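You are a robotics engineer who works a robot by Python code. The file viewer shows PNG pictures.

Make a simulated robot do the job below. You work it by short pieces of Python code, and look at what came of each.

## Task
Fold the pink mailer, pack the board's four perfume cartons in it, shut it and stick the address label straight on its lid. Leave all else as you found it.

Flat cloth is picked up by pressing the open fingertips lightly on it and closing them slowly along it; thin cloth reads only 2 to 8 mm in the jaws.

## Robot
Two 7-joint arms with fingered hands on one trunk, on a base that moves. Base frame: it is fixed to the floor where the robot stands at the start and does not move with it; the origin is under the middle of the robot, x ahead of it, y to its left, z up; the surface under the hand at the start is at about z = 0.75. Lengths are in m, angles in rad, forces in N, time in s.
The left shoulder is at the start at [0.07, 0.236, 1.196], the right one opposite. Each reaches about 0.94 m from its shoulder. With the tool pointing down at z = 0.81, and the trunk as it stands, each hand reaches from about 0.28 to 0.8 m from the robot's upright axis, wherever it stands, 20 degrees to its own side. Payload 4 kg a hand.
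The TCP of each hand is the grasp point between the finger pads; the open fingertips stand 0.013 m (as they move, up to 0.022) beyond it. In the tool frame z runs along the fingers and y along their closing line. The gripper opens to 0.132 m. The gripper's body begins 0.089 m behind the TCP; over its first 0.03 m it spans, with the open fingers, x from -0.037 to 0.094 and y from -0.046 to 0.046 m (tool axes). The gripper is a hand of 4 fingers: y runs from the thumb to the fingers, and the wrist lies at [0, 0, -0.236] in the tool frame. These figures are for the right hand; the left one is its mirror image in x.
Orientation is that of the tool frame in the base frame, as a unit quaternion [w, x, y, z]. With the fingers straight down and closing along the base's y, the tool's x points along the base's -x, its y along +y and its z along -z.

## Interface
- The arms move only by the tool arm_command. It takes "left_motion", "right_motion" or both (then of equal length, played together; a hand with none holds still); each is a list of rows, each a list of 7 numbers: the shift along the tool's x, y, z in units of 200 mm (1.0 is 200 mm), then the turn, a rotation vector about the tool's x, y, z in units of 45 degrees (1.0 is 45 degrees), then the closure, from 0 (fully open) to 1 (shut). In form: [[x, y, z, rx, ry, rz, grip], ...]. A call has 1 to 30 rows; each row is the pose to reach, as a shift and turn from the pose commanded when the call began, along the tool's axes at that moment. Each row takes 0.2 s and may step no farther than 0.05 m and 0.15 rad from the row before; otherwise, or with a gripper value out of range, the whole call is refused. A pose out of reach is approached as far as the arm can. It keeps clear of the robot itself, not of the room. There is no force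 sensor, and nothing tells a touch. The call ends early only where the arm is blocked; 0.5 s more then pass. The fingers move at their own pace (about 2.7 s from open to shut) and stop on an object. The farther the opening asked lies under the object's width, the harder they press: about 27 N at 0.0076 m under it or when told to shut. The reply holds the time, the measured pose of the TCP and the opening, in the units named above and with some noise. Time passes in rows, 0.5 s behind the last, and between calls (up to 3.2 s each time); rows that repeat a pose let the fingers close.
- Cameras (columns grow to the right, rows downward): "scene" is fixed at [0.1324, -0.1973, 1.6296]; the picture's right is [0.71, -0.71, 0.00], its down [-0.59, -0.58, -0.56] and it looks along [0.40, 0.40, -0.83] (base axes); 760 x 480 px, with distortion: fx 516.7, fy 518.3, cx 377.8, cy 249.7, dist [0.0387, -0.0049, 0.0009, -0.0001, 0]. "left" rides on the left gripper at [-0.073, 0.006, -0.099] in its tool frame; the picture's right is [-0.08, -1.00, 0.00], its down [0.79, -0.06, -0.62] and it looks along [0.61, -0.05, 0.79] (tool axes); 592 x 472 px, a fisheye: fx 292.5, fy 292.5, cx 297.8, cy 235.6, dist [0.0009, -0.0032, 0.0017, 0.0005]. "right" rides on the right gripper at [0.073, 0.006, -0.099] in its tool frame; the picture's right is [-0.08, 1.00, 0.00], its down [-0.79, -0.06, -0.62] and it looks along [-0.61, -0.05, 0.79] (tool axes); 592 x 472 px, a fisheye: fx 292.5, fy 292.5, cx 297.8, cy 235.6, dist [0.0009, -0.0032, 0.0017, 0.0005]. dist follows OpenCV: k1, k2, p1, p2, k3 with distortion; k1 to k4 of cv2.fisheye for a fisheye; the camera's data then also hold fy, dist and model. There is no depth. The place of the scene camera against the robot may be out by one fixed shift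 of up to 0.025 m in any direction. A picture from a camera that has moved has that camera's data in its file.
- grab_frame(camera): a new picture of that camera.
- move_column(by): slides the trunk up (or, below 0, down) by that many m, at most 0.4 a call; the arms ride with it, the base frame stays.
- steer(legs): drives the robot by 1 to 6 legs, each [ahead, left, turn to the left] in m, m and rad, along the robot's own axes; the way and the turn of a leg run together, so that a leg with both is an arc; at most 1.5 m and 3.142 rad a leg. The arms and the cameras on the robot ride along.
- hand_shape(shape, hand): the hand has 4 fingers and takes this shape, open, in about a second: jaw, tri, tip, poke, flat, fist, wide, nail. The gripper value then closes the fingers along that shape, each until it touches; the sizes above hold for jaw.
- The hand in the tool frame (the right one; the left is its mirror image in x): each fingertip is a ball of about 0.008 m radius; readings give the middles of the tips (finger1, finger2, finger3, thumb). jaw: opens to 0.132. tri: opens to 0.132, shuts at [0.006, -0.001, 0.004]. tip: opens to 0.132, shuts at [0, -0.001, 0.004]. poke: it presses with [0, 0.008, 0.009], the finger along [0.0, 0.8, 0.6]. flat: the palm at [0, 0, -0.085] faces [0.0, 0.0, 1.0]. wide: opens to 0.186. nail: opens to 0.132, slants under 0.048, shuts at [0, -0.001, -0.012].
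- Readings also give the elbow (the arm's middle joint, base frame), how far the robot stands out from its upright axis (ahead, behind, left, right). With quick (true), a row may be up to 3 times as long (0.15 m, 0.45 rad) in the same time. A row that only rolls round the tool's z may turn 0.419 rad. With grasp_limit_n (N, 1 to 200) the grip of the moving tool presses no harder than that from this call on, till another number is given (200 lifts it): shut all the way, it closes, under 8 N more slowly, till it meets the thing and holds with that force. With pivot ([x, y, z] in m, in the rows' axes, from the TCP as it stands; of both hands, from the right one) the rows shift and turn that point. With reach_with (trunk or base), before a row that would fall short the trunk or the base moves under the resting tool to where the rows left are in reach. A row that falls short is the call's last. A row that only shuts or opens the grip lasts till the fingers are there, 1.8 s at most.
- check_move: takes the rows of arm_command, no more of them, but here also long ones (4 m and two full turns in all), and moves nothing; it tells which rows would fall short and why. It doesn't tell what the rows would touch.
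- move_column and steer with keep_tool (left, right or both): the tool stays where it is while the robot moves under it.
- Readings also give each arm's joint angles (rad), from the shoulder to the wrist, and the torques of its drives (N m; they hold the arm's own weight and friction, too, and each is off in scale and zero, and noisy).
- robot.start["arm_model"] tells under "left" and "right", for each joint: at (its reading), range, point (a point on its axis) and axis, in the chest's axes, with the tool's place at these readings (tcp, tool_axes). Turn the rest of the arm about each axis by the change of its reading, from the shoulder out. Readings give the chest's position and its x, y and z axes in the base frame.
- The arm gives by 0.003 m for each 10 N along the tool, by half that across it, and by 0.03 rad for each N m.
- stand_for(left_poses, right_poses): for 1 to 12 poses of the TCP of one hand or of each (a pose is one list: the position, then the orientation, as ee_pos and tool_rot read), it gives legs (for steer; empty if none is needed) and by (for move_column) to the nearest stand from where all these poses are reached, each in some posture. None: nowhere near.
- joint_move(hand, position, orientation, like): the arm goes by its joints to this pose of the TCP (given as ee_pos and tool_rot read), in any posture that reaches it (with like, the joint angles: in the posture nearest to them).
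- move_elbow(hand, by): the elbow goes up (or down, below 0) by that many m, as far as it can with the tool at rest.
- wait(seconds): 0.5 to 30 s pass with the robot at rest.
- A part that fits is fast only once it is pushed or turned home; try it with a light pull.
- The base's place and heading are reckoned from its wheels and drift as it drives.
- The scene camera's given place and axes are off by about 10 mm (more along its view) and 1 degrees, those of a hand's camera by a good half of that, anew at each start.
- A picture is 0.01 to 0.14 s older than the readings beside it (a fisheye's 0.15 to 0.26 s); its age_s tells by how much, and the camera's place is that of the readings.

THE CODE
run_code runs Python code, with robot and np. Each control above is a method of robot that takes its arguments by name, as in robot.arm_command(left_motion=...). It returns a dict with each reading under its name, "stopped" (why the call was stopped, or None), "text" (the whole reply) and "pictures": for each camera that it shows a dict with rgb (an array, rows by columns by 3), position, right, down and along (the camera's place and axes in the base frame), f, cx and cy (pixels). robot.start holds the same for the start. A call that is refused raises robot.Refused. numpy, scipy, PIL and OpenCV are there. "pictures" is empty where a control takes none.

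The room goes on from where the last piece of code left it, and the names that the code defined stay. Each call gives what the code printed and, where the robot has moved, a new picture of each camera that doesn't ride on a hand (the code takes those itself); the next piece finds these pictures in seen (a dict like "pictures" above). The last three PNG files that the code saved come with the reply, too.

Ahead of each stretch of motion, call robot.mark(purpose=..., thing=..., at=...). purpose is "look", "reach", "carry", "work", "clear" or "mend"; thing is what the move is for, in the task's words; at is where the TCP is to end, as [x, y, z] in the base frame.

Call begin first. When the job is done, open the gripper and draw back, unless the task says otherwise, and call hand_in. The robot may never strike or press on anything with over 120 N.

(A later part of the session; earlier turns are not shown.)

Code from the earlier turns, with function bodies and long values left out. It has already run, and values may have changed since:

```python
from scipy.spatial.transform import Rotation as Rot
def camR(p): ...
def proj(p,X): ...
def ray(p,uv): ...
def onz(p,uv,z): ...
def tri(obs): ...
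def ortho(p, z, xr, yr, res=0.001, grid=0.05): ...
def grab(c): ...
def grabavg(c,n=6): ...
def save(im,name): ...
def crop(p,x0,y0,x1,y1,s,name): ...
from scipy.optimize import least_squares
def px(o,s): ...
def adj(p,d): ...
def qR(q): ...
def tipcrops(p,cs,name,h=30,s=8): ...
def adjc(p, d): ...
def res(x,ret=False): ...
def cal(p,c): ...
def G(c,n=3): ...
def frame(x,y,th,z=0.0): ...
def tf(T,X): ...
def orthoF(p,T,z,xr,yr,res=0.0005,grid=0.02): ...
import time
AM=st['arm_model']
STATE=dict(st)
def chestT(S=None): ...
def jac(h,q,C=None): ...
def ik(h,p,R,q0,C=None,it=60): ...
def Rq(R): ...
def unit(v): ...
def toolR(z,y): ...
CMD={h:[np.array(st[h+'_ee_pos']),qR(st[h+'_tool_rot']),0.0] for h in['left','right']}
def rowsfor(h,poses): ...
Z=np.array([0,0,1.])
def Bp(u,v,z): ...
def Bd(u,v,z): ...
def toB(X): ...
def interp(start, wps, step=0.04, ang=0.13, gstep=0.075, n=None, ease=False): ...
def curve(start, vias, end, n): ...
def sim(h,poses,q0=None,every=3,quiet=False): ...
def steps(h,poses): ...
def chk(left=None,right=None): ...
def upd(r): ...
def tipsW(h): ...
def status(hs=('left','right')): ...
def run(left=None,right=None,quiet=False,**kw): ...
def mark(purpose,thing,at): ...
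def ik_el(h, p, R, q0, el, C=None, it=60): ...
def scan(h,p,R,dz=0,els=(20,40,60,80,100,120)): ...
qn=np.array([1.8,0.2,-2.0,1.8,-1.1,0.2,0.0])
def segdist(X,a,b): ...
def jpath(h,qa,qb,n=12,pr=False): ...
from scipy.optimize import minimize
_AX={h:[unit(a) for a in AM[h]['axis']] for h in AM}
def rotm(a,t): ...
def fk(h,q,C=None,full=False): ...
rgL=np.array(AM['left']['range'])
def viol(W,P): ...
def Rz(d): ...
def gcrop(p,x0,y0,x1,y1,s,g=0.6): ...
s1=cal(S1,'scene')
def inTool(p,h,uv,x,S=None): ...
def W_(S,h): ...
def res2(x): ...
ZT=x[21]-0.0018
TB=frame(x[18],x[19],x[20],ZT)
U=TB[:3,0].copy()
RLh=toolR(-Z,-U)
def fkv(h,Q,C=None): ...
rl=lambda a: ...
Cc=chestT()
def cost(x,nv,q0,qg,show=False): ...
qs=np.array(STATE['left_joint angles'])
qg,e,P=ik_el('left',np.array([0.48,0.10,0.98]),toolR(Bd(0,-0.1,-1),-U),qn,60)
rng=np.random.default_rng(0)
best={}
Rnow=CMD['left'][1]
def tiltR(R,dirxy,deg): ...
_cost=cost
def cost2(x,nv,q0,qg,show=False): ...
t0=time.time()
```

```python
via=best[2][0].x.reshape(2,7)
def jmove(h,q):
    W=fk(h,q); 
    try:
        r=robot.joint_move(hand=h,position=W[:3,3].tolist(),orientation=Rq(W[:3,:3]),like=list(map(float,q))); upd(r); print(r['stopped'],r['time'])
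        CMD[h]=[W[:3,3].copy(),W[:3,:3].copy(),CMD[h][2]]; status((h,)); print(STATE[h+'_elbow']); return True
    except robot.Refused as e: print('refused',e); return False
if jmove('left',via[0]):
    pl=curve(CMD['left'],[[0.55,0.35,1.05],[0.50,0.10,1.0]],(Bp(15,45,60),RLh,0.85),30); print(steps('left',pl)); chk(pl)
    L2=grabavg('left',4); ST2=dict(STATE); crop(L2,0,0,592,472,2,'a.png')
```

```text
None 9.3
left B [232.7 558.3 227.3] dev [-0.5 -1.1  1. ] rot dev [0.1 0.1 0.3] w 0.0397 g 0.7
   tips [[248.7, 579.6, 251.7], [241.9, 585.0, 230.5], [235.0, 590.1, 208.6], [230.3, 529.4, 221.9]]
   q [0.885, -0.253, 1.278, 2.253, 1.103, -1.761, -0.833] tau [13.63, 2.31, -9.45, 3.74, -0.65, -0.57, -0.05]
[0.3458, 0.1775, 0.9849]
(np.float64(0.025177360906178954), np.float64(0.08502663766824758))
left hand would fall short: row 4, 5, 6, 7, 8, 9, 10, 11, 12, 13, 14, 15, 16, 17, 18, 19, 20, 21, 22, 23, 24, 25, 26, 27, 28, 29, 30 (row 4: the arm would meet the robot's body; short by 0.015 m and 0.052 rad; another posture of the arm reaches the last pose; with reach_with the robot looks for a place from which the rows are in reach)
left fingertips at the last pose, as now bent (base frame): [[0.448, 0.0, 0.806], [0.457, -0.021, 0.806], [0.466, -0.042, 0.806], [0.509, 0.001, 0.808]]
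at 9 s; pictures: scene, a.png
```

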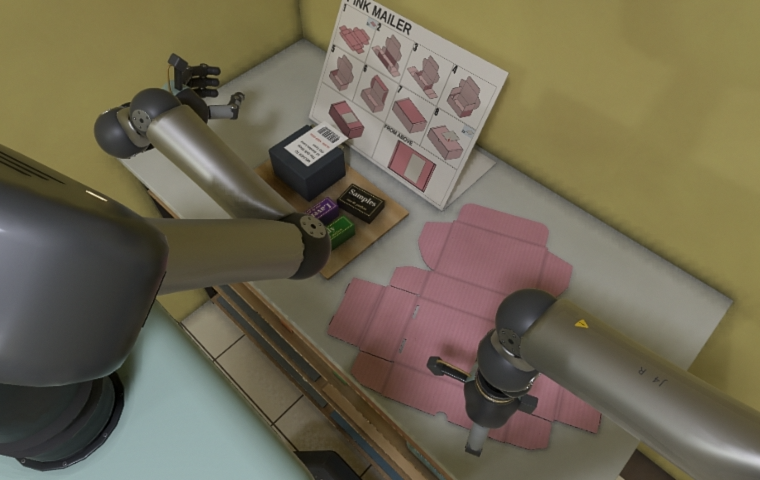

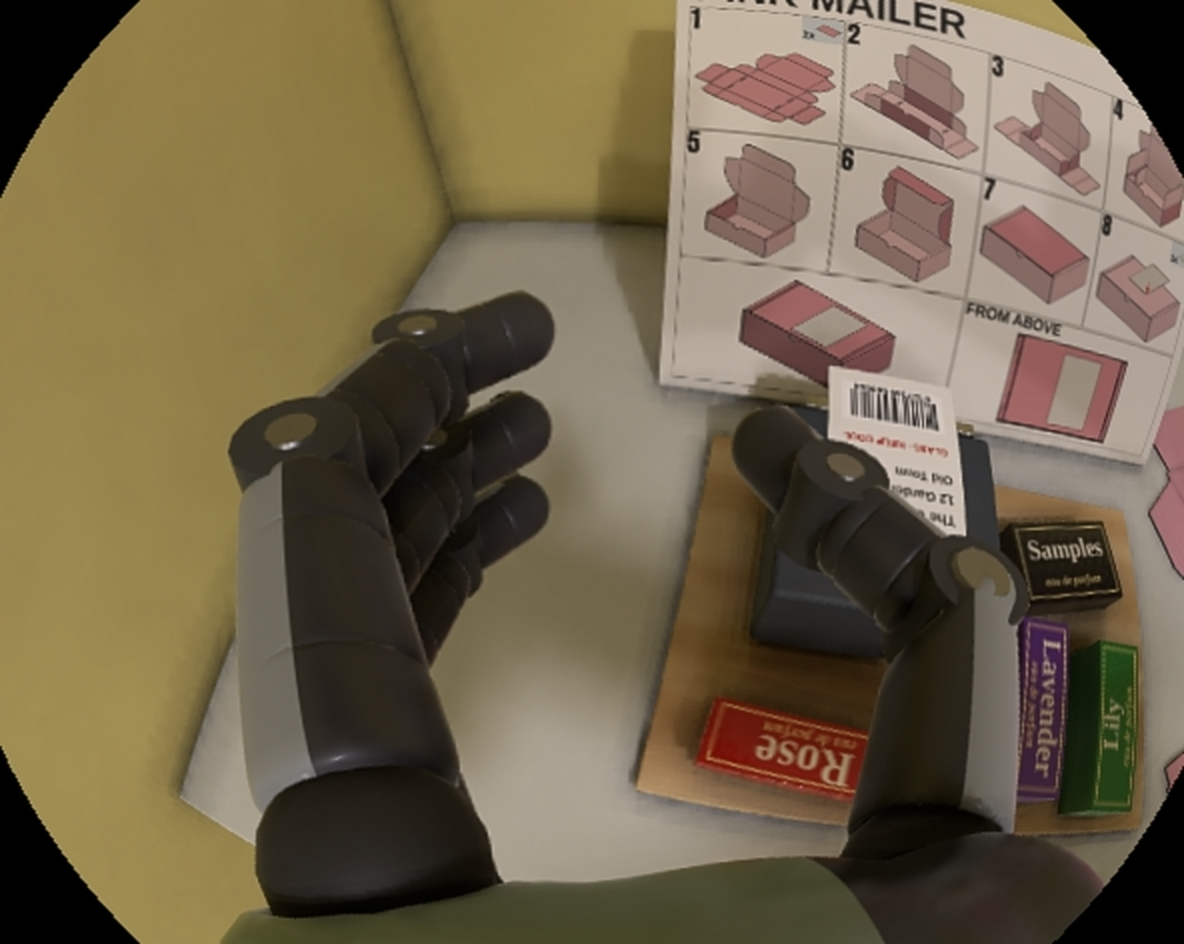

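```python
qs=np.array(STATE['left_joint angles'])
print(cost2(np.zeros(0),0,qs,qg,True))
L=[]
for k in range(10):
    x0=np.clip(via[1]+rng.normal(0,0.3,7),rgL[:,0]+.1,rgL[:,1]-.1)
    L.append(minimize(cost2,x0,args=(1,qs,qg),method='SLSQP',bounds=[(a+0.15,b-0.15) for a,b in rgL],options={'maxiter':80}))
L.sort(key=lambda s:s.fun); print([round(float(s.fun),2) for s in L],L[0].x); cost2(L[0].x,1,qs,qg,True)
```

```text
tcp [0.49 0.55 0.98] z [ 0.91  0.26 -0.33] wr [0.27 0.48 1.06] el [0.34 0.18 0.99] dev 0.0
tcp [0.55 0.56 1.36] z [0.87 0.47 0.13] wr [0.35 0.45 1.32] el [0.4  0.22 1.07] dev 0.38
tcp [0.44 0.29 1.7 ] z [0.52 0.13 0.84] wr [0.32 0.26 1.5 ] el [0.42 0.26 1.15] dev 0.72
tcp [ 0.34 -0.12  1.62] z [ 0.15 -0.76  0.63] wr [0.31 0.06 1.48] el [0.41 0.29 1.23] dev 0.7
tcp [ 0.43 -0.21  1.23] z [ 0.2  -0.89 -0.42] wr [ 0.38 -0.    1.33] el [0.39 0.34 1.29] dev 0.41
tcp [0.48 0.1  0.98] z [ 0.04 -0.09 -1.  ] wr [0.47 0.12 1.22] el [0.35 0.39 1.34] dev 0.0
pen 1.6086297367813351 L 2.155012666592857 Lz 4.599863525625562
485.6712418958073
[1.95, 1.95, 1.95, 1.95, 1.95, 1.95, 1.95, 1.95, 1.95, 1.95] [ 0.5858  1.1444 -0.4906  2.2452 -1.3161 -1.8571 -0.2792]
tcp [0.49 0.55 0.98] z [ 0.91  0.26 -0.33] wr [0.27 0.48 1.06] el [0.34 0.18 0.99] dev 0.0
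tcp [0.5  0.6  1.14] z [ 0.89  0.34 -0.3 ] wr [0.29 0.52 1.21] el [0.34 0.27 0.98] dev 0.12
tcp [0.52 0.57 1.25] z [ 0.83  0.47 -0.31] wr [0.33 0.46 1.32] el [0.32 0.35 0.98] dev 0.17
tcp [0.56 0.5  1.27] z [ 0.73  0.64 -0.24] wr [0.38 0.35 1.33] el [0.28 0.43 1.  ] dev 0.16
tcp [0.58 0.47 1.21] z [ 0.67  0.74 -0.07] wr [0.42 0.29 1.23] el [0.23 0.5  1.03] dev 0.11
tcp [0.56 0.49 1.11] z [0.7  0.72 0.05] wr [0.39 0.32 1.1 ] el [0.18 0.54 1.08] dev 0.0
tcp [0.56 0.49 1.11] z [0.7  0.72 0.05] wr [0.39 0.32 1.1 ] el [0.18 0.54 1.08] dev 0.0
tcp [0.63 0.36 1.05] z [ 0.88  0.39 -0.29] wr [0.42 0.27 1.11] el [0.24 0.52 1.09] dev 0.1
tcp [0.64 0.21 1.01] z [ 0.84  0.   -0.54] wr [0.44 0.21 1.13] el [0.3  0.49 1.12] dev 0.14
tcp [0.6  0.11 0.98] z [ 0.62 -0.24 -0.75] wr [0.45 0.16 1.16] el [0.34 0.46 1.18] dev 0.12
tcp [0.54 0.07 0.97] z [ 0.32 -0.25 -0.91] wr [0.46 0.13 1.18] el [0.36 0.42 1.25] dev 0.06
tcp [0.48 0.1  0.98] z [ 0.04 -0.09 -1.  ] wr [0.47 0.12 1.22] el [0.35 0.39 1.34] dev 0.0
pen 0.0006220687842003404 L 1.1243519546503187 Lz 2.8439829189293464
at 9 s; pictures: none, as the robot has not moved
```

```python
v1=L[0].x
def resample(start,ps,step=0.045,ang=0.14):
    out=[]; last=start; prev=None
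    for p in ps:
        if np.linalg.norm(p[0]-last[0])>step or np.linalg.norm(Rot.from_matrix(p[1]@last[1].T).as_rotvec())>ang: out.append(prev); last=prev
        prev=p
    out.append(ps[-1]); return out
Rf=CMD['left'][1]
for zt_,yaw in((1.15,0),(1.2,0),(1.2,20)):
    Rm=Rz(yaw)@Rf
    ps=interp(CMD['left'],[(np.array([0.55,0.45,zt_]),Rm,0.7,4),(np.array([0.60,0.28,zt_-0.03]),Rm,0.7,4),(np.array([0.5,0.1,0.98]),RLh,0.8,10),(Bp(15,45,60),RLh,0.85,4)])
    chk(ps)
```

```text
left hand would fall short: row 12, 13, 14, 15, 16, 17, 18, 19, 20, 21, 22, 23, 24, 25, 26, 27, 28, 29 (row 12: joint 6 at its end (1 is at the shoulder); short by 0.006 m and 0.052 rad; another posture of the arm reaches the last pose; with reach_with the robot looks for a place from which the rows are in reach)
left fingertips at the last pose, as now bent (base frame): [[0.448, 0.0, 0.806], [0.457, -0.021, 0.806], [0.466, -0.042, 0.806], [0.509, 0.001, 0.808]]
left hand would fall short: row 13, 14, 15, 16, 17, 18, 19, 20, 21, 22, 23, 24, 25, 26, 27, 28, 29, 30 (row 13: joint 6 at its end (1 is at the shoulder); short by 0.018 m and 0.14 rad; another posture of the arm reaches the last pose; with reach_with the robot looks for a place from which the rows are in reach)
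left fingertips at the last pose, as now bent (base frame): [[0.448, 0.0, 0.806], [0.457, -0.021, 0.806], [0.466, -0.042, 0.806], [0.509, 0.001, 0.808]]
left hand would fall short: row 9, 10, 11, 12, 13, 14, 15, 16, 17, 18, 19, 20, 21, 22, 23, 24, 25, 26, 27, 28 (row 9: joint 6 at its end (1 is at the shoulder); short by 0.005 m and 0.0 rad; another posture of the arm reaches the last pose; with reach_with the robot looks for a place from which the rows are in reach)
left fingertips at the last pose, as now bent (base frame): [[0.448, 0.0, 0.806], [0.457, -0.021, 0.806], [0.466, -0.042, 0.806], [0.509, 0.001, 0.808]]
at 9 s; pictures: scene
```

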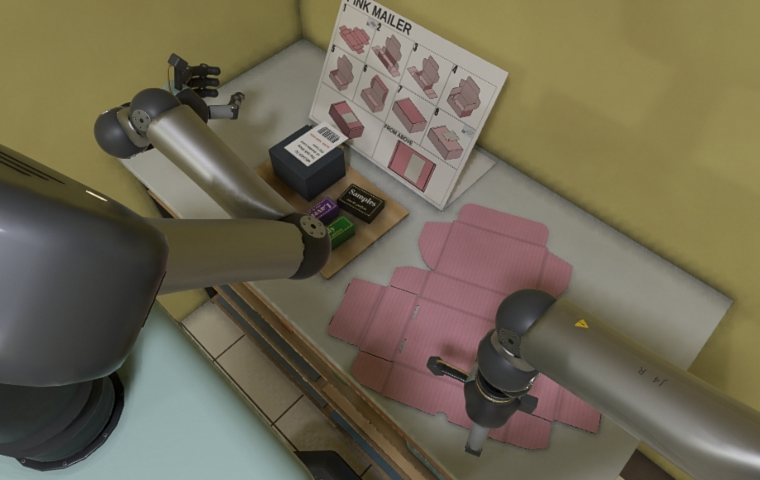

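```python
def chkq(left=None,right=None):
    kw={}
    n=max(len(left or []),len(right or []))
    for h,ps in(('left',left),('right',right)):
        if ps:
            ps=list(ps)+[ps[-1]]*(n-len(ps))
            idx=np.unique(np.linspace(0,n-1,min(n,30)).round().astype(int))
            kw[h+'_motion']=rowsfor(h,[ps[i] for i in idx])
    t=robot.check_move(**kw)['text'].split('\n'); t=[l for l in t if 'fingertips' not in l]
    import re
    return ' | '.join(re.sub(r'row (\d+)(, \d+)+',r'row \1..',l).replace('; with reach_with the robot looks for a place from which the rows are in reach','') for l in t)
yf=Rf[:,1]
for zt_,z1,z2 in((1.15,[1,0.1,0],[1,-0.45,-0.1]),(1.1,[1,0.1,-0.1],[1,-0.5,-0.3]),(1.2,[1,0,0.1],[1,-0.6,0]),(1.1,[1,0,0],[1,-0.7,-0.1])):
    R1_=toolR(z1,yf); R2_=toolR(z2,[0.3,1,0.4])
    ps=interp(CMD['left'],[(np.array([0.58,0.40,zt_]),R1_,0.7,4),(np.array([0.60,0.12,zt_-0.03]),R2_,0.7,4),(np.array([0.5,0.02,0.93]),toolR(Bd(0.1,-0.2,-1),-U),0.8,10),(Bp(15,45,60),RLh,0.85,4)])
    print(len(ps),chkq(ps))
```

```text
36 left hand would fall short: row 5.. (row 5: the arm would meet the robot's body; short by 0.023 m and 0.035 rad; another posture of the arm reaches the last pose)
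35 left hand would fall short: row 4.. (row 4: the arm would meet the robot's body; short by 0.015 m and 0.017 rad; another posture of the arm reaches the last pose)
37 left hand would fall short: row 6.. (row 6: the arm would meet the robot's body; short by 0.04 m and 0.087 rad; another posture of the arm reaches the last pose)
36 left hand would fall short: row 5.. (row 5: the arm would meet the robot's body; short by 0.012 m and 0.035 rad; another posture of the arm reaches the last pose)
at 9 s; pictures: scene
```

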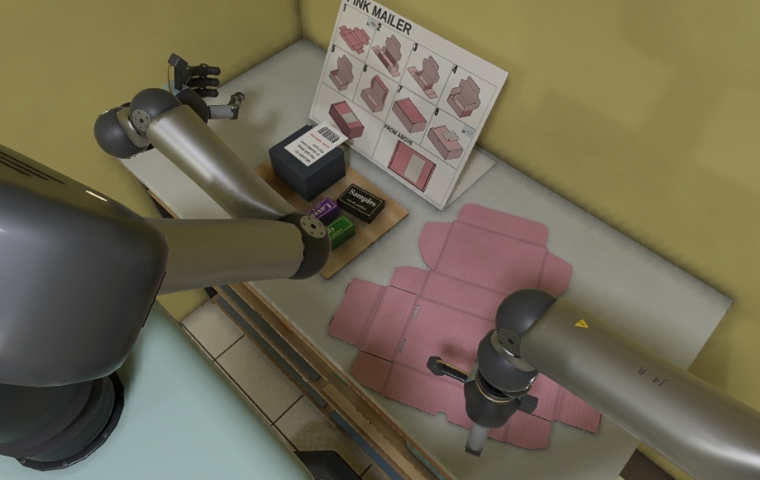

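```python
if jmove('left',v1):
    pl=curve(CMD['left'],[[0.58,0.25,1.06],[0.50,0.05,0.98]],(Bp(15,45,60),RLh,0.85),28); print(steps('left',pl)); print(chkq(pl))
    qs=np.array(STATE['left_joint angles']); cost2(np.zeros(0),0,qs,qg,True)
```

```text
None 13.4
left B [277.1 476.  361.1] dev [ 0.5  0.6 -0.5] rot dev [ 0.2 -0.1 -0.1] w 0.0397 g 0.7
   tips [[277.5, 491.6, 328.5], [286.0, 471.2, 334.5], [294.7, 450.4, 341.1], [274.4, 484.5, 389.2]]
   q [0.719, 1.244, -0.691, 2.271, -1.129, -1.831, -0.342] tau [11.05, 7.71, 7.05, 0.83, 0.36, -0.7, 0.04]
[0.1733, 0.5566, 1.1108]
(np.float64(0.02688781732439305), np.float64(0.07429924639860296))
left hand would fall short: row 9.. (row 9: joint 6 at its end (1 is at the shoulder); short by 0.019 m and 0.052 rad; another posture of the arm reaches the last pose)
tcp [0.56 0.49 1.12] z [0.7  0.71 0.06] wr [0.39 0.32 1.1 ] el [0.18 0.56 1.11] dev 0.0
tcp [0.63 0.36 1.05] z [ 0.88  0.39 -0.27] wr [0.42 0.27 1.11] el [0.23 0.53 1.11] dev 0.1
tcp [0.64 0.22 1.01] z [ 0.85  0.01 -0.52] wr [0.44 0.22 1.13] el [0.29 0.5  1.14] dev 0.14
tcp [0.6  0.12 0.98] z [ 0.63 -0.24 -0.74] wr [0.45 0.17 1.16] el [0.33 0.47 1.19] dev 0.12
tcp [0.54 0.08 0.97] z [ 0.33 -0.25 -0.91] wr [0.46 0.14 1.18] el [0.35 0.43 1.26] dev 0.06
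tcp [0.48 0.1  0.98] z [ 0.04 -0.09 -1.  ] wr [0.47 0.12 1.22] el [0.35 0.39 1.34] dev 0.0
pen 2.2492302201828155e-06 L 0.5625628566166949 Lz 2.0634689679616507
at 13 s; pictures: scene
```

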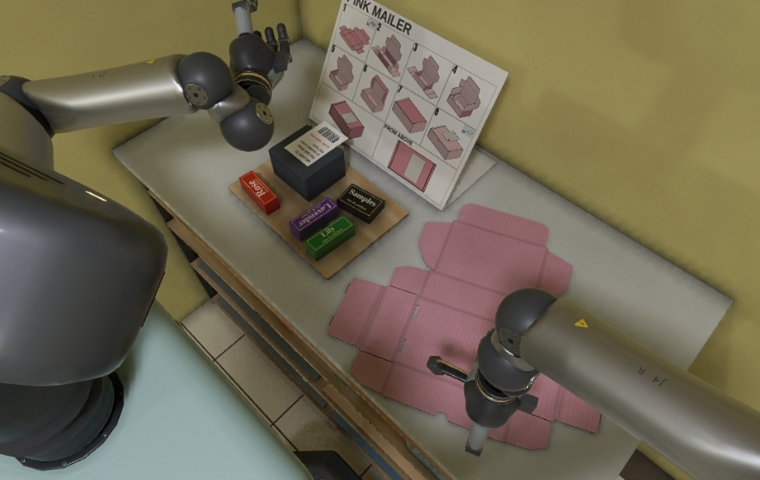

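```python
qh,e,P=ik_el('left',Bp(15,45,150),RLh,qn,62)
W0=fk('left',qs); dp=CMD['left'][0]-W0[:3,3]
dense=[]
for t in np.linspace(0,1,200):
    W=fk('left',qs+(qh-qs)*t); dense.append((W[:3,3]+dp*(1-t),W[:3,:3],0.7+0.1*t))
pA=np.array([d[0] for d in dense]); print(pA[::25])
# pull the bulge in a little
for i,t in enumerate(np.linspace(0,1,200)):
    dense[i]=(dense[i][0]+np.sin(np.pi*t)*np.array([-0.03,0.02,0.01]),dense[i][1],dense[i][2])
dense+=interp(dense[-1],[(Bp(15,45,35),RLh,0.8,40)])
pl=resample(tuple(CMD['left']),dense,0.04,0.13); print(len(pl),steps('left',pl)); t_=chkq(pl); print(t_)
if 'every row' in t_:
    run(pl); L3=grabavg('left',4); ST3=dict(STATE); crop(L3,0,0,592,472,2,'a.png')
```

```text
[[ 0.5595  0.4877  1.1125]
 [ 0.6145  0.4105  1.0468]
 [ 0.6474  0.3112  0.9959]
 [ 0.6536  0.2063  0.9592]
 [ 0.6346  0.112   0.9331]
 [ 0.598   0.0409  0.9141]
 [ 0.5544 -0.0012  0.901 ]
 [ 0.5135 -0.0157  0.8957]]
21 (np.float64(0.03983623388318731), np.float64(0.12820808267665187))
every row is in reach
["left joints allow a turn about the tool's z of: [3.665, -2.793]"]
t 18.9
left B [14.2 45.1 35.6] dev [-0.8  0.1  0.6] rot dev [ 0.2 -0.   0.1] w 0.0276 g 0.8
   tips [[-6.6, 67.3, 31.0], [-7.0, 45.4, 30.9], [-7.1, 22.0, 30.2], [37.9, 45.1, 32.5]]
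   q [1.662, 0.099, -2.004, 1.616, -1.143, 0.07, 0.333] tau [19.43, 0.11, 7.01, -1.34, 0.05, 0.04, -0.05]
at 19 s; pictures: scene, a.png
```

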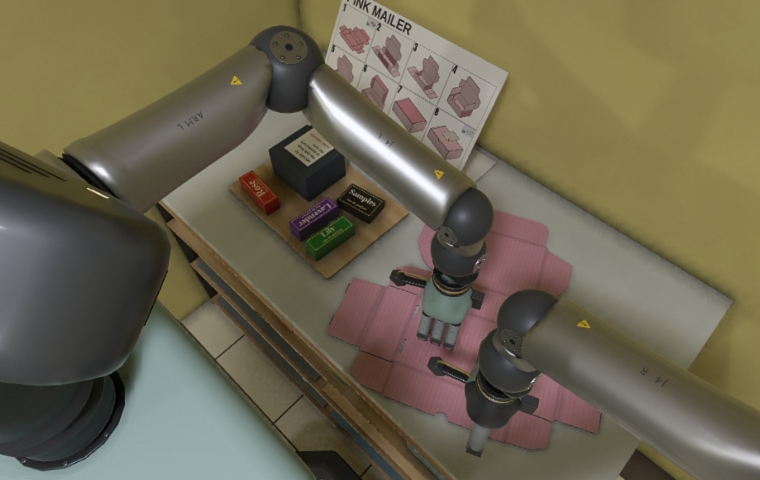

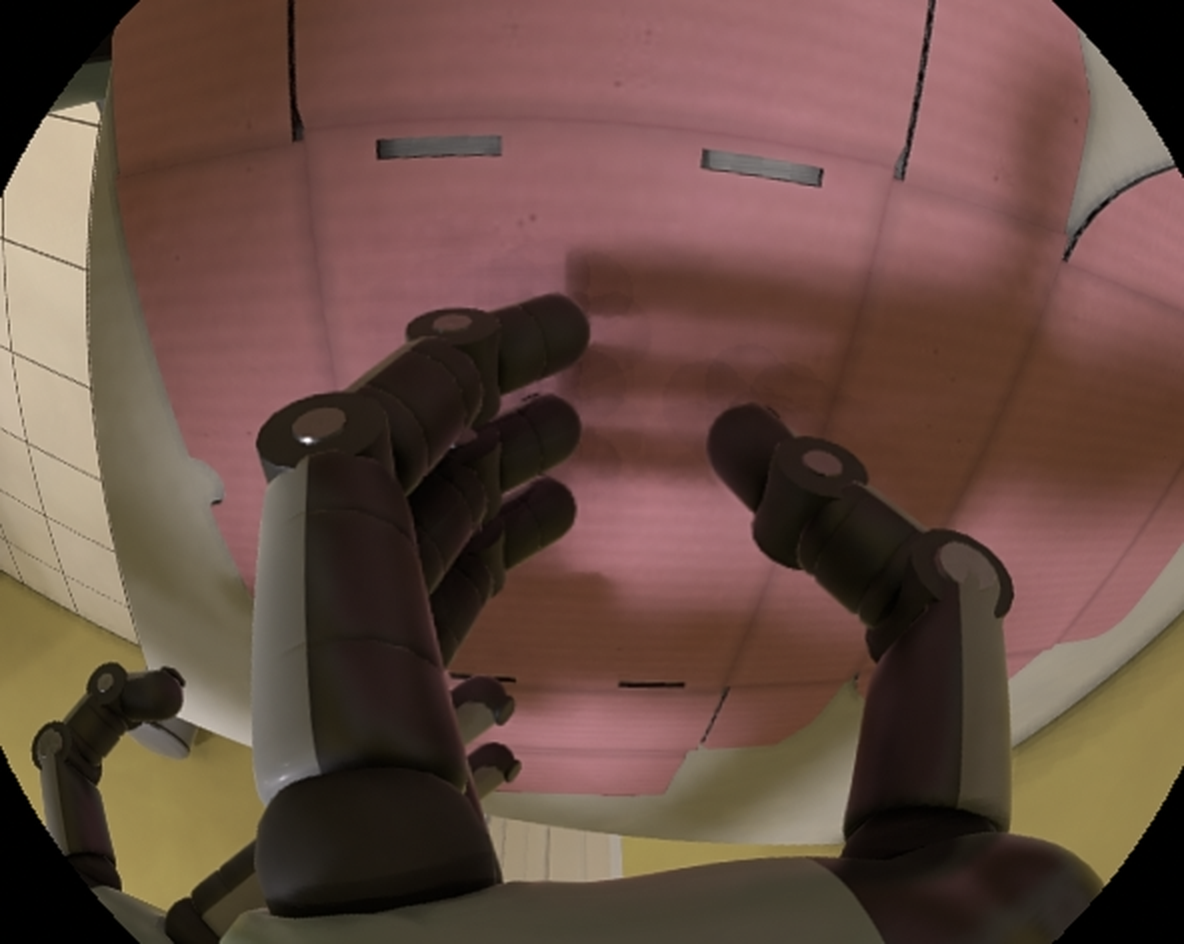

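```python
def about(ax,deg): return Rot.from_rotvec(unit(ax)*np.radians(deg)).as_matrix()
NAIL=np.array([0,-0.0242,-0.0012])   # thumb nail tip in the tool frame at g=0.70
def atP(P,R,off,g): return (np.asarray(P)-R@off,R,g)
Rn=toolR(-Z*np.cos(np.radians(6))+U*np.sin(np.radians(6)),U)
pl=interp(CMD['left'],[(Bp(36,50,19),RLh,0.8,3),(Bp(36,50,11.5),RLh,0.8,3)])
pr=interp(CMD['right'],[atP(Bp(-139,-60,6),Rn,NAIL,0.7)+(6,)])
print(chkq(pl,pr))
mark('reach','front wall of the pink mailer',pr[-1][0])
run(pl,pr); print(STATE['left_fingertips'])
p=G('right'); save(gcrop(p,130,150,490,400,3),'a.png')
```

```text
every row is in reach
["left joints allow a turn about the tool's z of: [3.491, -2.793]", "right joints allow a turn about the tool's z of: [0.349, -5.76]"]
t 20.5
left B [35.9 48.4 15.6] dev [-0.1 -1.6  4.1] rot dev [ 0.   0.2 -0.1] w 0.0286 g 0.8
   tips [[15.2, 70.6, 11.0], [14.6, 48.7, 10.9], [14.5, 25.3, 10.3], [59.6, 48.2, 12.4]]
   q [1.634, 0.112, -2.035, 1.546, -1.112, 0.07, 0.258] tau [16.52, 0.16, 3.83, -1.11, 0.0, -0.24, 0.03]
right B [-115.8  -62.     7.2] dev [-1.  -2.  -0.2] rot dev [0.1 0.3 0.1] w 0.0391 g 0.7
   tips [[-20.8, -39.0, 23.0], [-89.0, -62.3, 20.4], [-20.8, -85.3, 22.6], [-146.7, -62.5, 15.7]]
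   q [1.607, 0.658, -2.084, 2.168, -1.087, -0.332, 2.609] tau [18.08, 0.34, 6.84, 0.64, 0.23, -0.04, -0.05]
[[-0.0222, 0.0207, 0.0046], [-0.0003, 0.0212, 0.0047], [0.0231, 0.0213, 0.0053], [0.0001, -0.0237, 0.0031]]
at 20 s; pictures: scene, a.png
```

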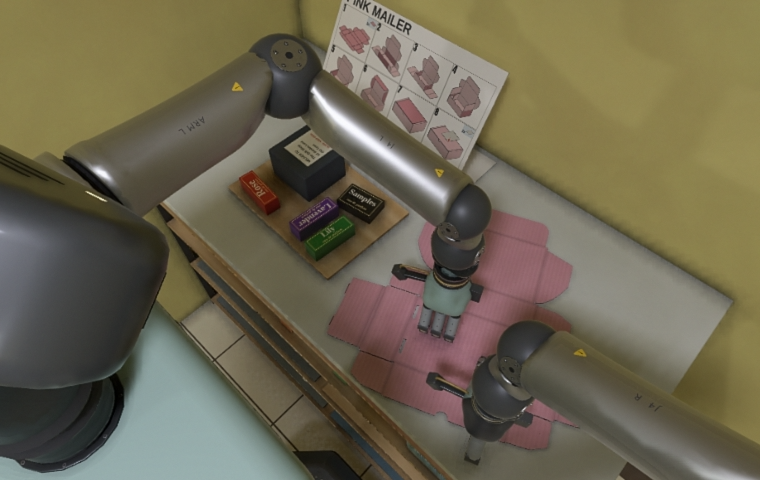

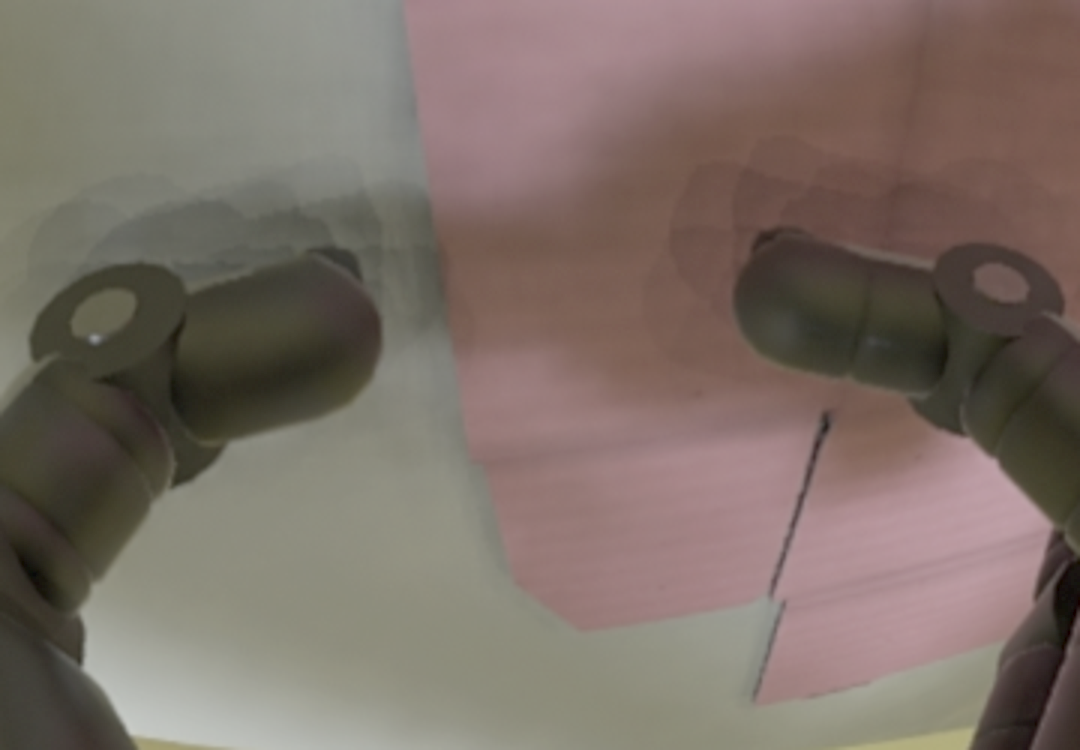

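```python
pr=interp(CMD['right'],[atP(Bp(-137,-60,-0.7),Rn,NAIL,0.7)+(2,),atP(Bp(-127,-60,-0.7),Rn,NAIL,0.7)+(4,)])
mark('work','front wall of the pink mailer',pr[-1][0])
run(None,pr); status(('left',)); print(STATE['right_fingertips'])
p=G('right'); save(gcrop(p,130,150,490,400,3),'a.png')
pl_=G('left'); crop(pl_,0,0,592,472,1.6,'b.png')
```

```text
["right joints allow a turn about the tool's z of: [0.349, -5.585]"]
t 22.2
right B [-105.9  -62.5    1.4] dev [-3.1 -2.5  0.7] rot dev [0.1 0.4 0.1] w 0.0394 g 0.7
   tips [[-10.8, -39.6, 16.9], [-79.0, -62.8, 14.5], [-10.8, -85.9, 16.5], [-138.5, -62.7, 10.1]]
   q [1.592, 0.637, -2.077, 2.121, -1.079, -0.321, 2.588] tau [19.12, -0.59, 9.05, -0.53, 0.71, -0.59, -0.08]
left B [36.4 48.3 16.1] dev [ 0.4 -1.7  4.6] rot dev [-0.  -0.2  0.1] w 0.026 g 0.8
   tips [[15.6, 70.4, 11.4], [15.2, 48.5, 11.3], [15.1, 25.1, 10.7], [59.5, 49.3, 12.1]]
   q [1.634, 0.11, -2.037, 1.546, -1.114, 0.066, 0.26] tau [15.25, -0.61, 3.84, -0.99, 0.08, 0.0, 0.04]
[[0.0228, 0.0962, -0.0062], [-0.0003, 0.028, -0.0105], [-0.0235, 0.096, -0.0059], [-0.0001, -0.0316, -0.0119]]
at 22 s; pictures: scene, a.png, b.png
```

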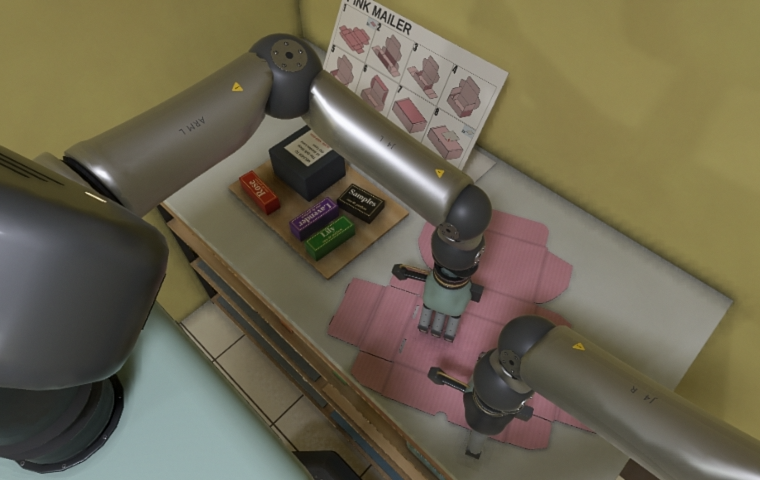

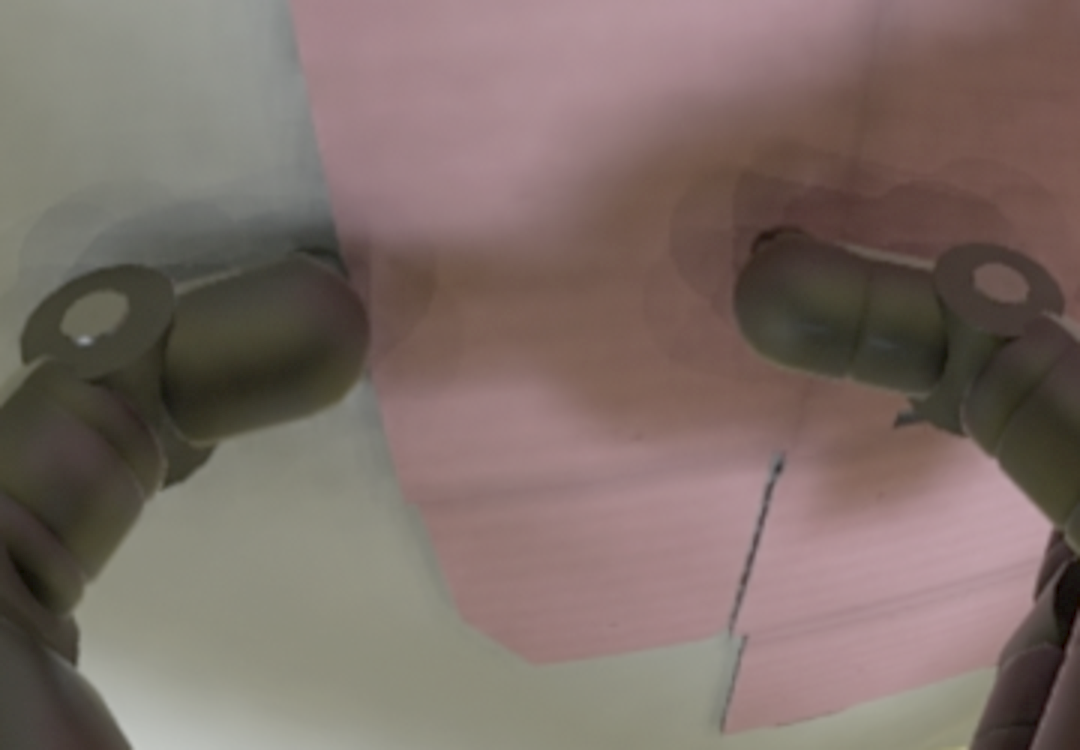

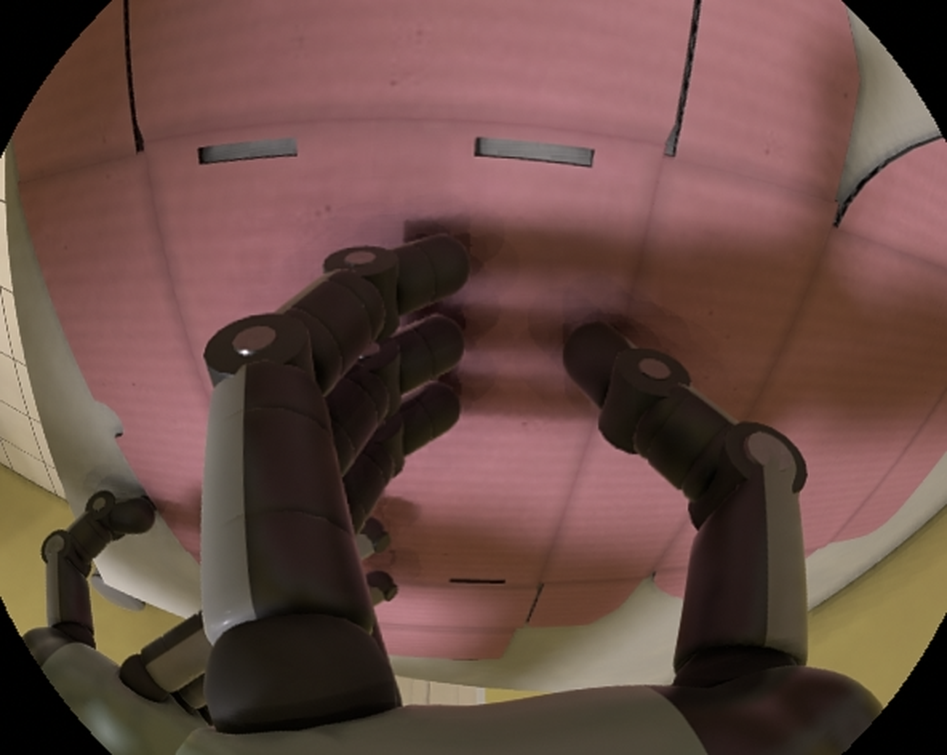

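```python
def arcF(a,r,v=-60,z0=0.5): return Bp(-69-r*np.cos(np.radians(a)),v,z0+r*np.sin(np.radians(a)))
pr=[atP(arcF(a,58),Rn,NAIL,0.7) for a in (2,5,10,15)]
run(None,pr); print(STATE['right_fingertips'])
p=G('right'); save(gcrop(p,130,150,490,400,3),'a.png')
pl_=G('left'); crop(pl_,0,200,200,420,4,'b.png')
```

```text
["right joints allow a turn about the tool's z of: [0.349, -5.76]"]
t 23.5
right B [-102.3  -60.7   17.9] dev [-1.5 -0.7  1. ] rot dev [0.2 0.2 0.1] w 0.0389 g 0.7
   tips [[-7.3, -37.7, 33.8], [-75.5, -60.9, 31.1], [-7.3, -84.0, 33.4], [-133.0, -60.6, 27.7]]
   q [1.621, 0.642, -2.054, 2.14, -1.108, -0.291, 2.609] tau [18.5, 0.46, 7.94, 0.91, 0.06, 0.02, -0.01]
[[0.0228, 0.0962, -0.0062], [-0.0003, 0.028, -0.0105], [-0.0235, 0.096, -0.0059], [0.0002, -0.0296, -0.0129]]
at 23 s; pictures: scene, a.png, b.png
```

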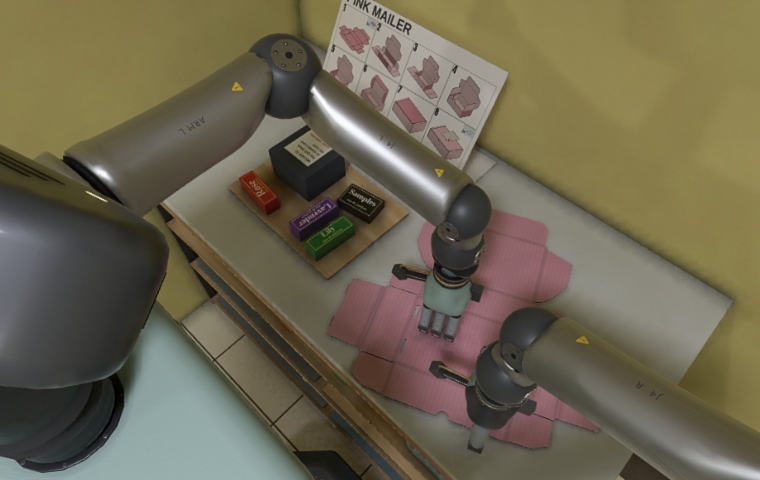

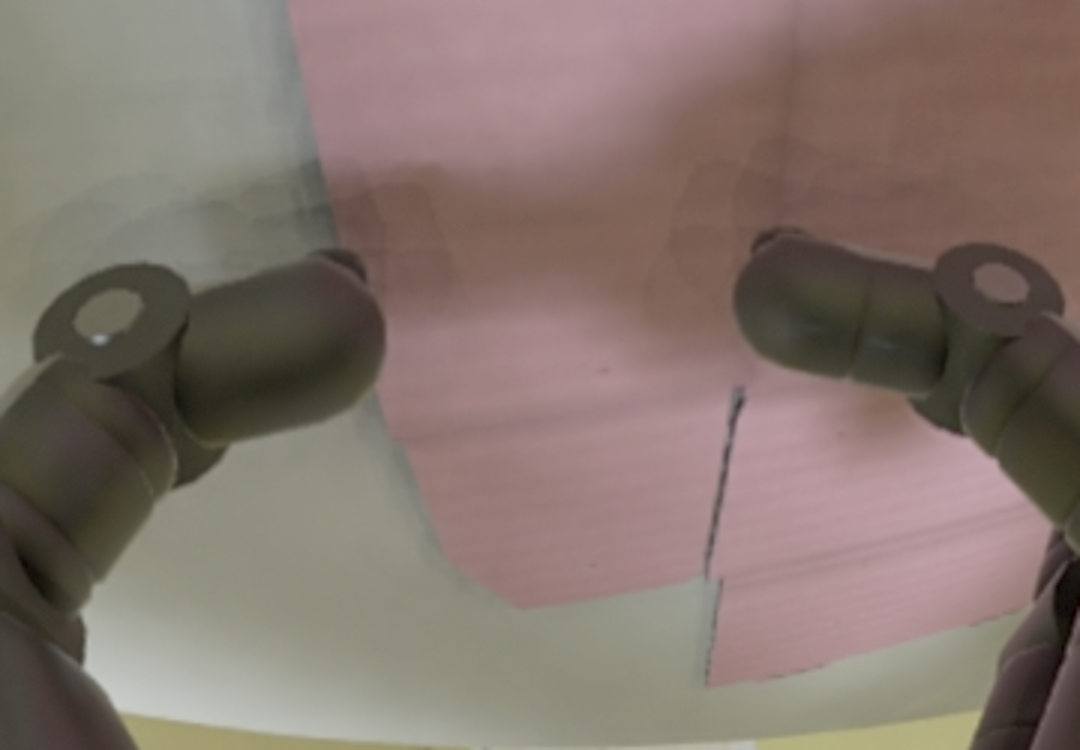

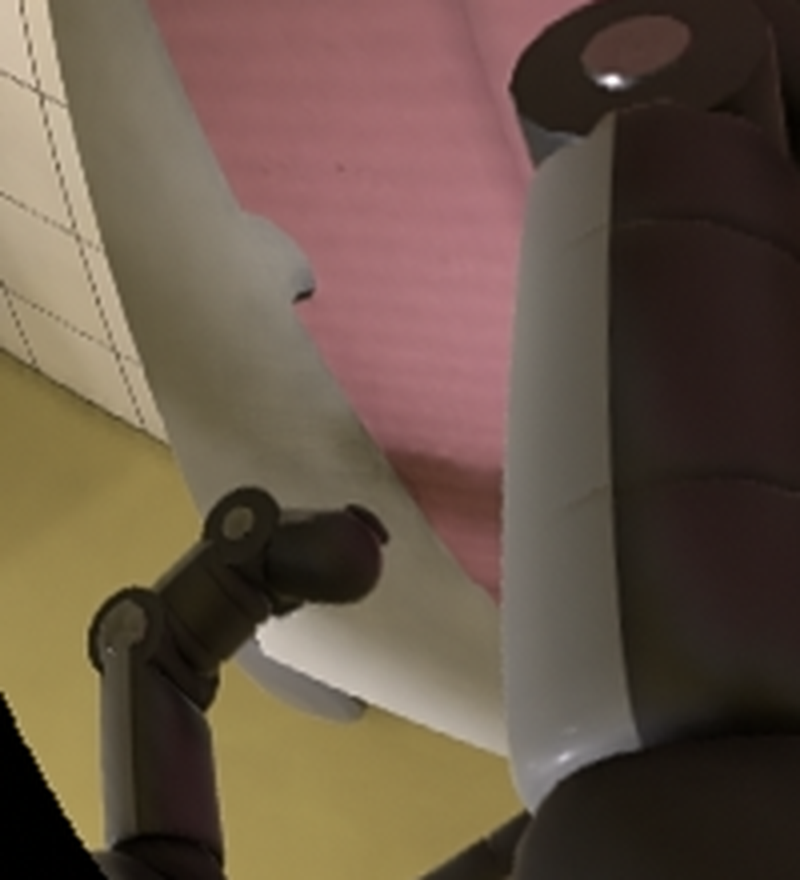

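```python
pl_=G('left',10); p=G('right',10)
save(gcrop(pl_,55,310,110,360,16,0.5),'a.png'); save(gcrop(p,210,220,270,285,14,0.5),'b.png')
tb=tipsW('right')[3]; print(toB(tb),proj(pl_,tb),proj(p,tb),toB(pl_['position']),toB(p['position']))
```

```text
[-133.0395  -60.565    27.6967] [[ 82.3413 339.2492]] [[225.5677 265.2781]] [ 20.8516 119.7568 115.5842] [-110.1208    5.6816  100.8473]
at 23 s; pictures: a.png, b.png
```

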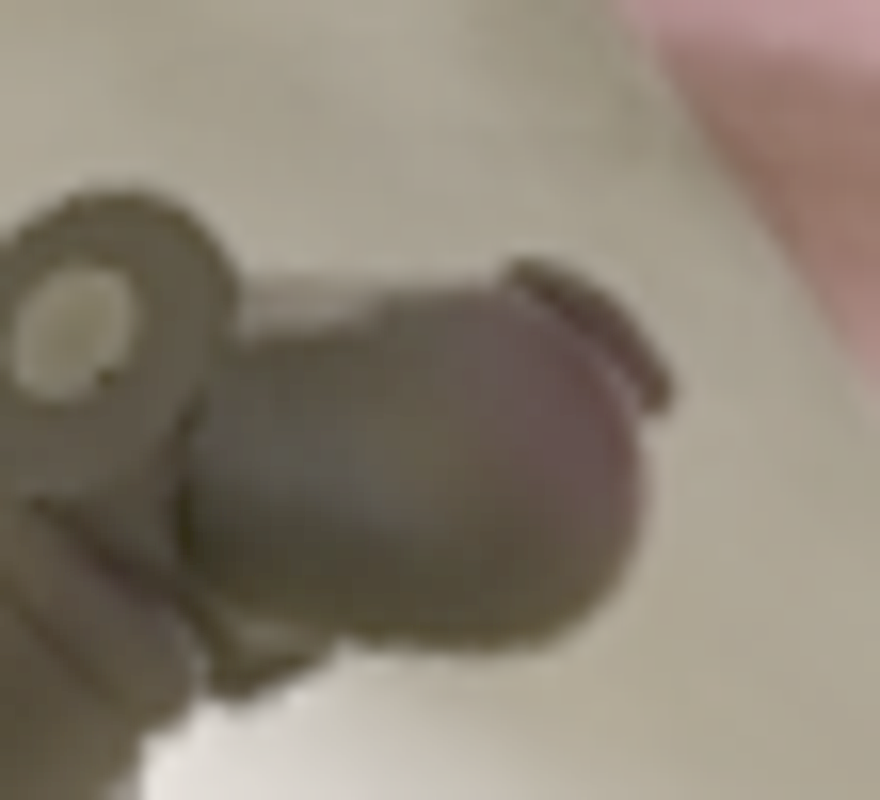

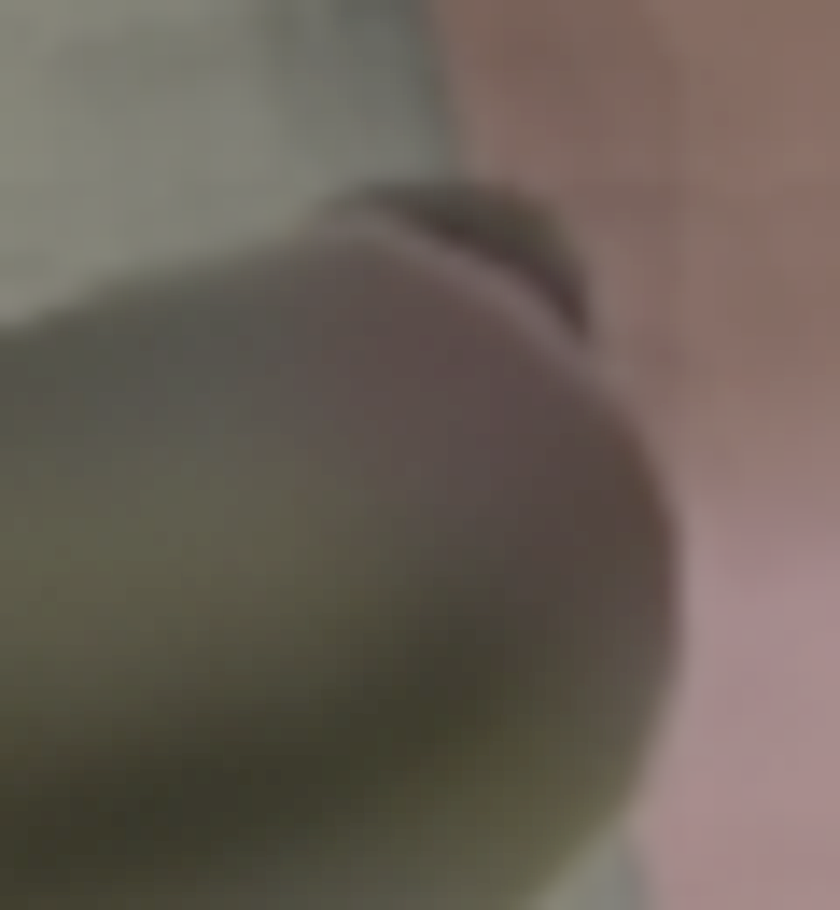

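```python
a_=px((55,310),16); b_=px((210,220),14)
Rt=qR(STATE['right_tool_rot'])
oL=np.array(a_(462,467))-proj(pl_,tb)[0]; oR=np.array(b_(332,577))-proj(p,tb)[0]; print(oL,oR)
def f(x):
    e1=tb+Rt@np.array([x[2],x[0],x[1]])/1000; e2=tb+Rt@np.array([-x[2],x[0],x[1]])/1000
    return np.r_[proj(pl_,e1)[0]+oL-a_(524,276),proj(pl_,e2)[0]+oL-a_(658,396)]
s_=least_squares(f,[4,9,4]); print(s_.x,s_.fun)
for xx in (4.5,0,-4.5): 
    q=(proj(p,tb+Rt@np.array([xx,s_.x[0],s_.x[1]])/1000)[0]+oR+0.5-[210,220])*14; print(xx,q)
print('ball r',11.4/292.5*np.linalg.norm(tb-pl_['position'])*1000,25/292.5*np.linalg.norm(tb-p['position'])*1000)
save(gcrop(pl_,0,0,592,472,2,0.8),'a.png')
```

```text
[ 1.065  -0.5304] [ 7.6823 -4.5281]
[3.3195 9.2355 6.148 ] [ 0.8953 -0.6526 -0.9164  0.6923]
4.5 [487.0809 191.2983]
0 [522.0278 326.4302]
-4.5 [555.7734 454.5468]
ball r 9.853859717897807 8.659473734939711
at 23 s; pictures: a.png
```

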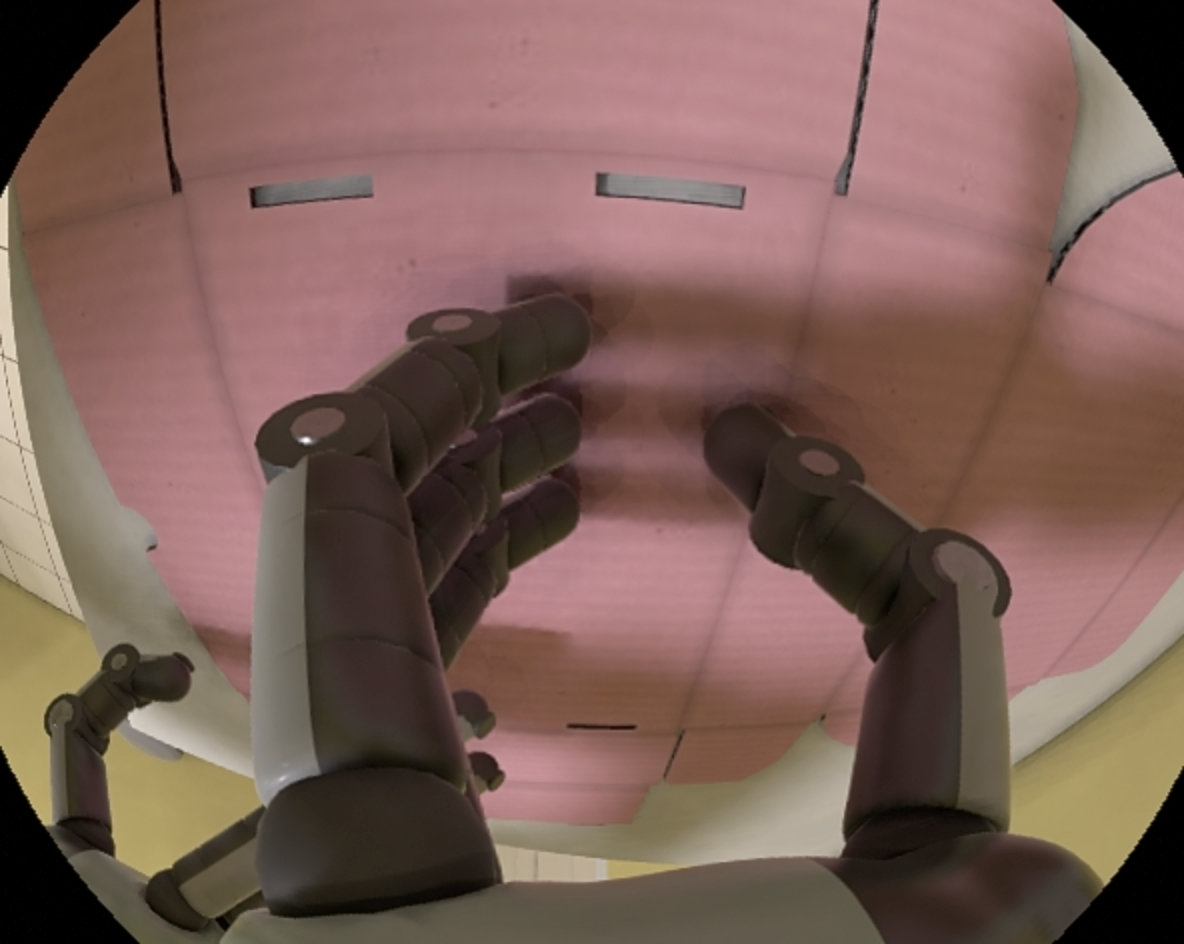

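```python
save(orthoF(pl_,TB,0.0027,(-0.15,0.15),(-0.13,0.19),0.0003),'a.png')
print(onz(s1,[(733,300),(620,462)],ZT))
```

```text
[[ 0.9061 -0.3562  0.7509]
 [ 0.5075 -0.3521  0.7509]]
at 23 s; pictures: a.png
```

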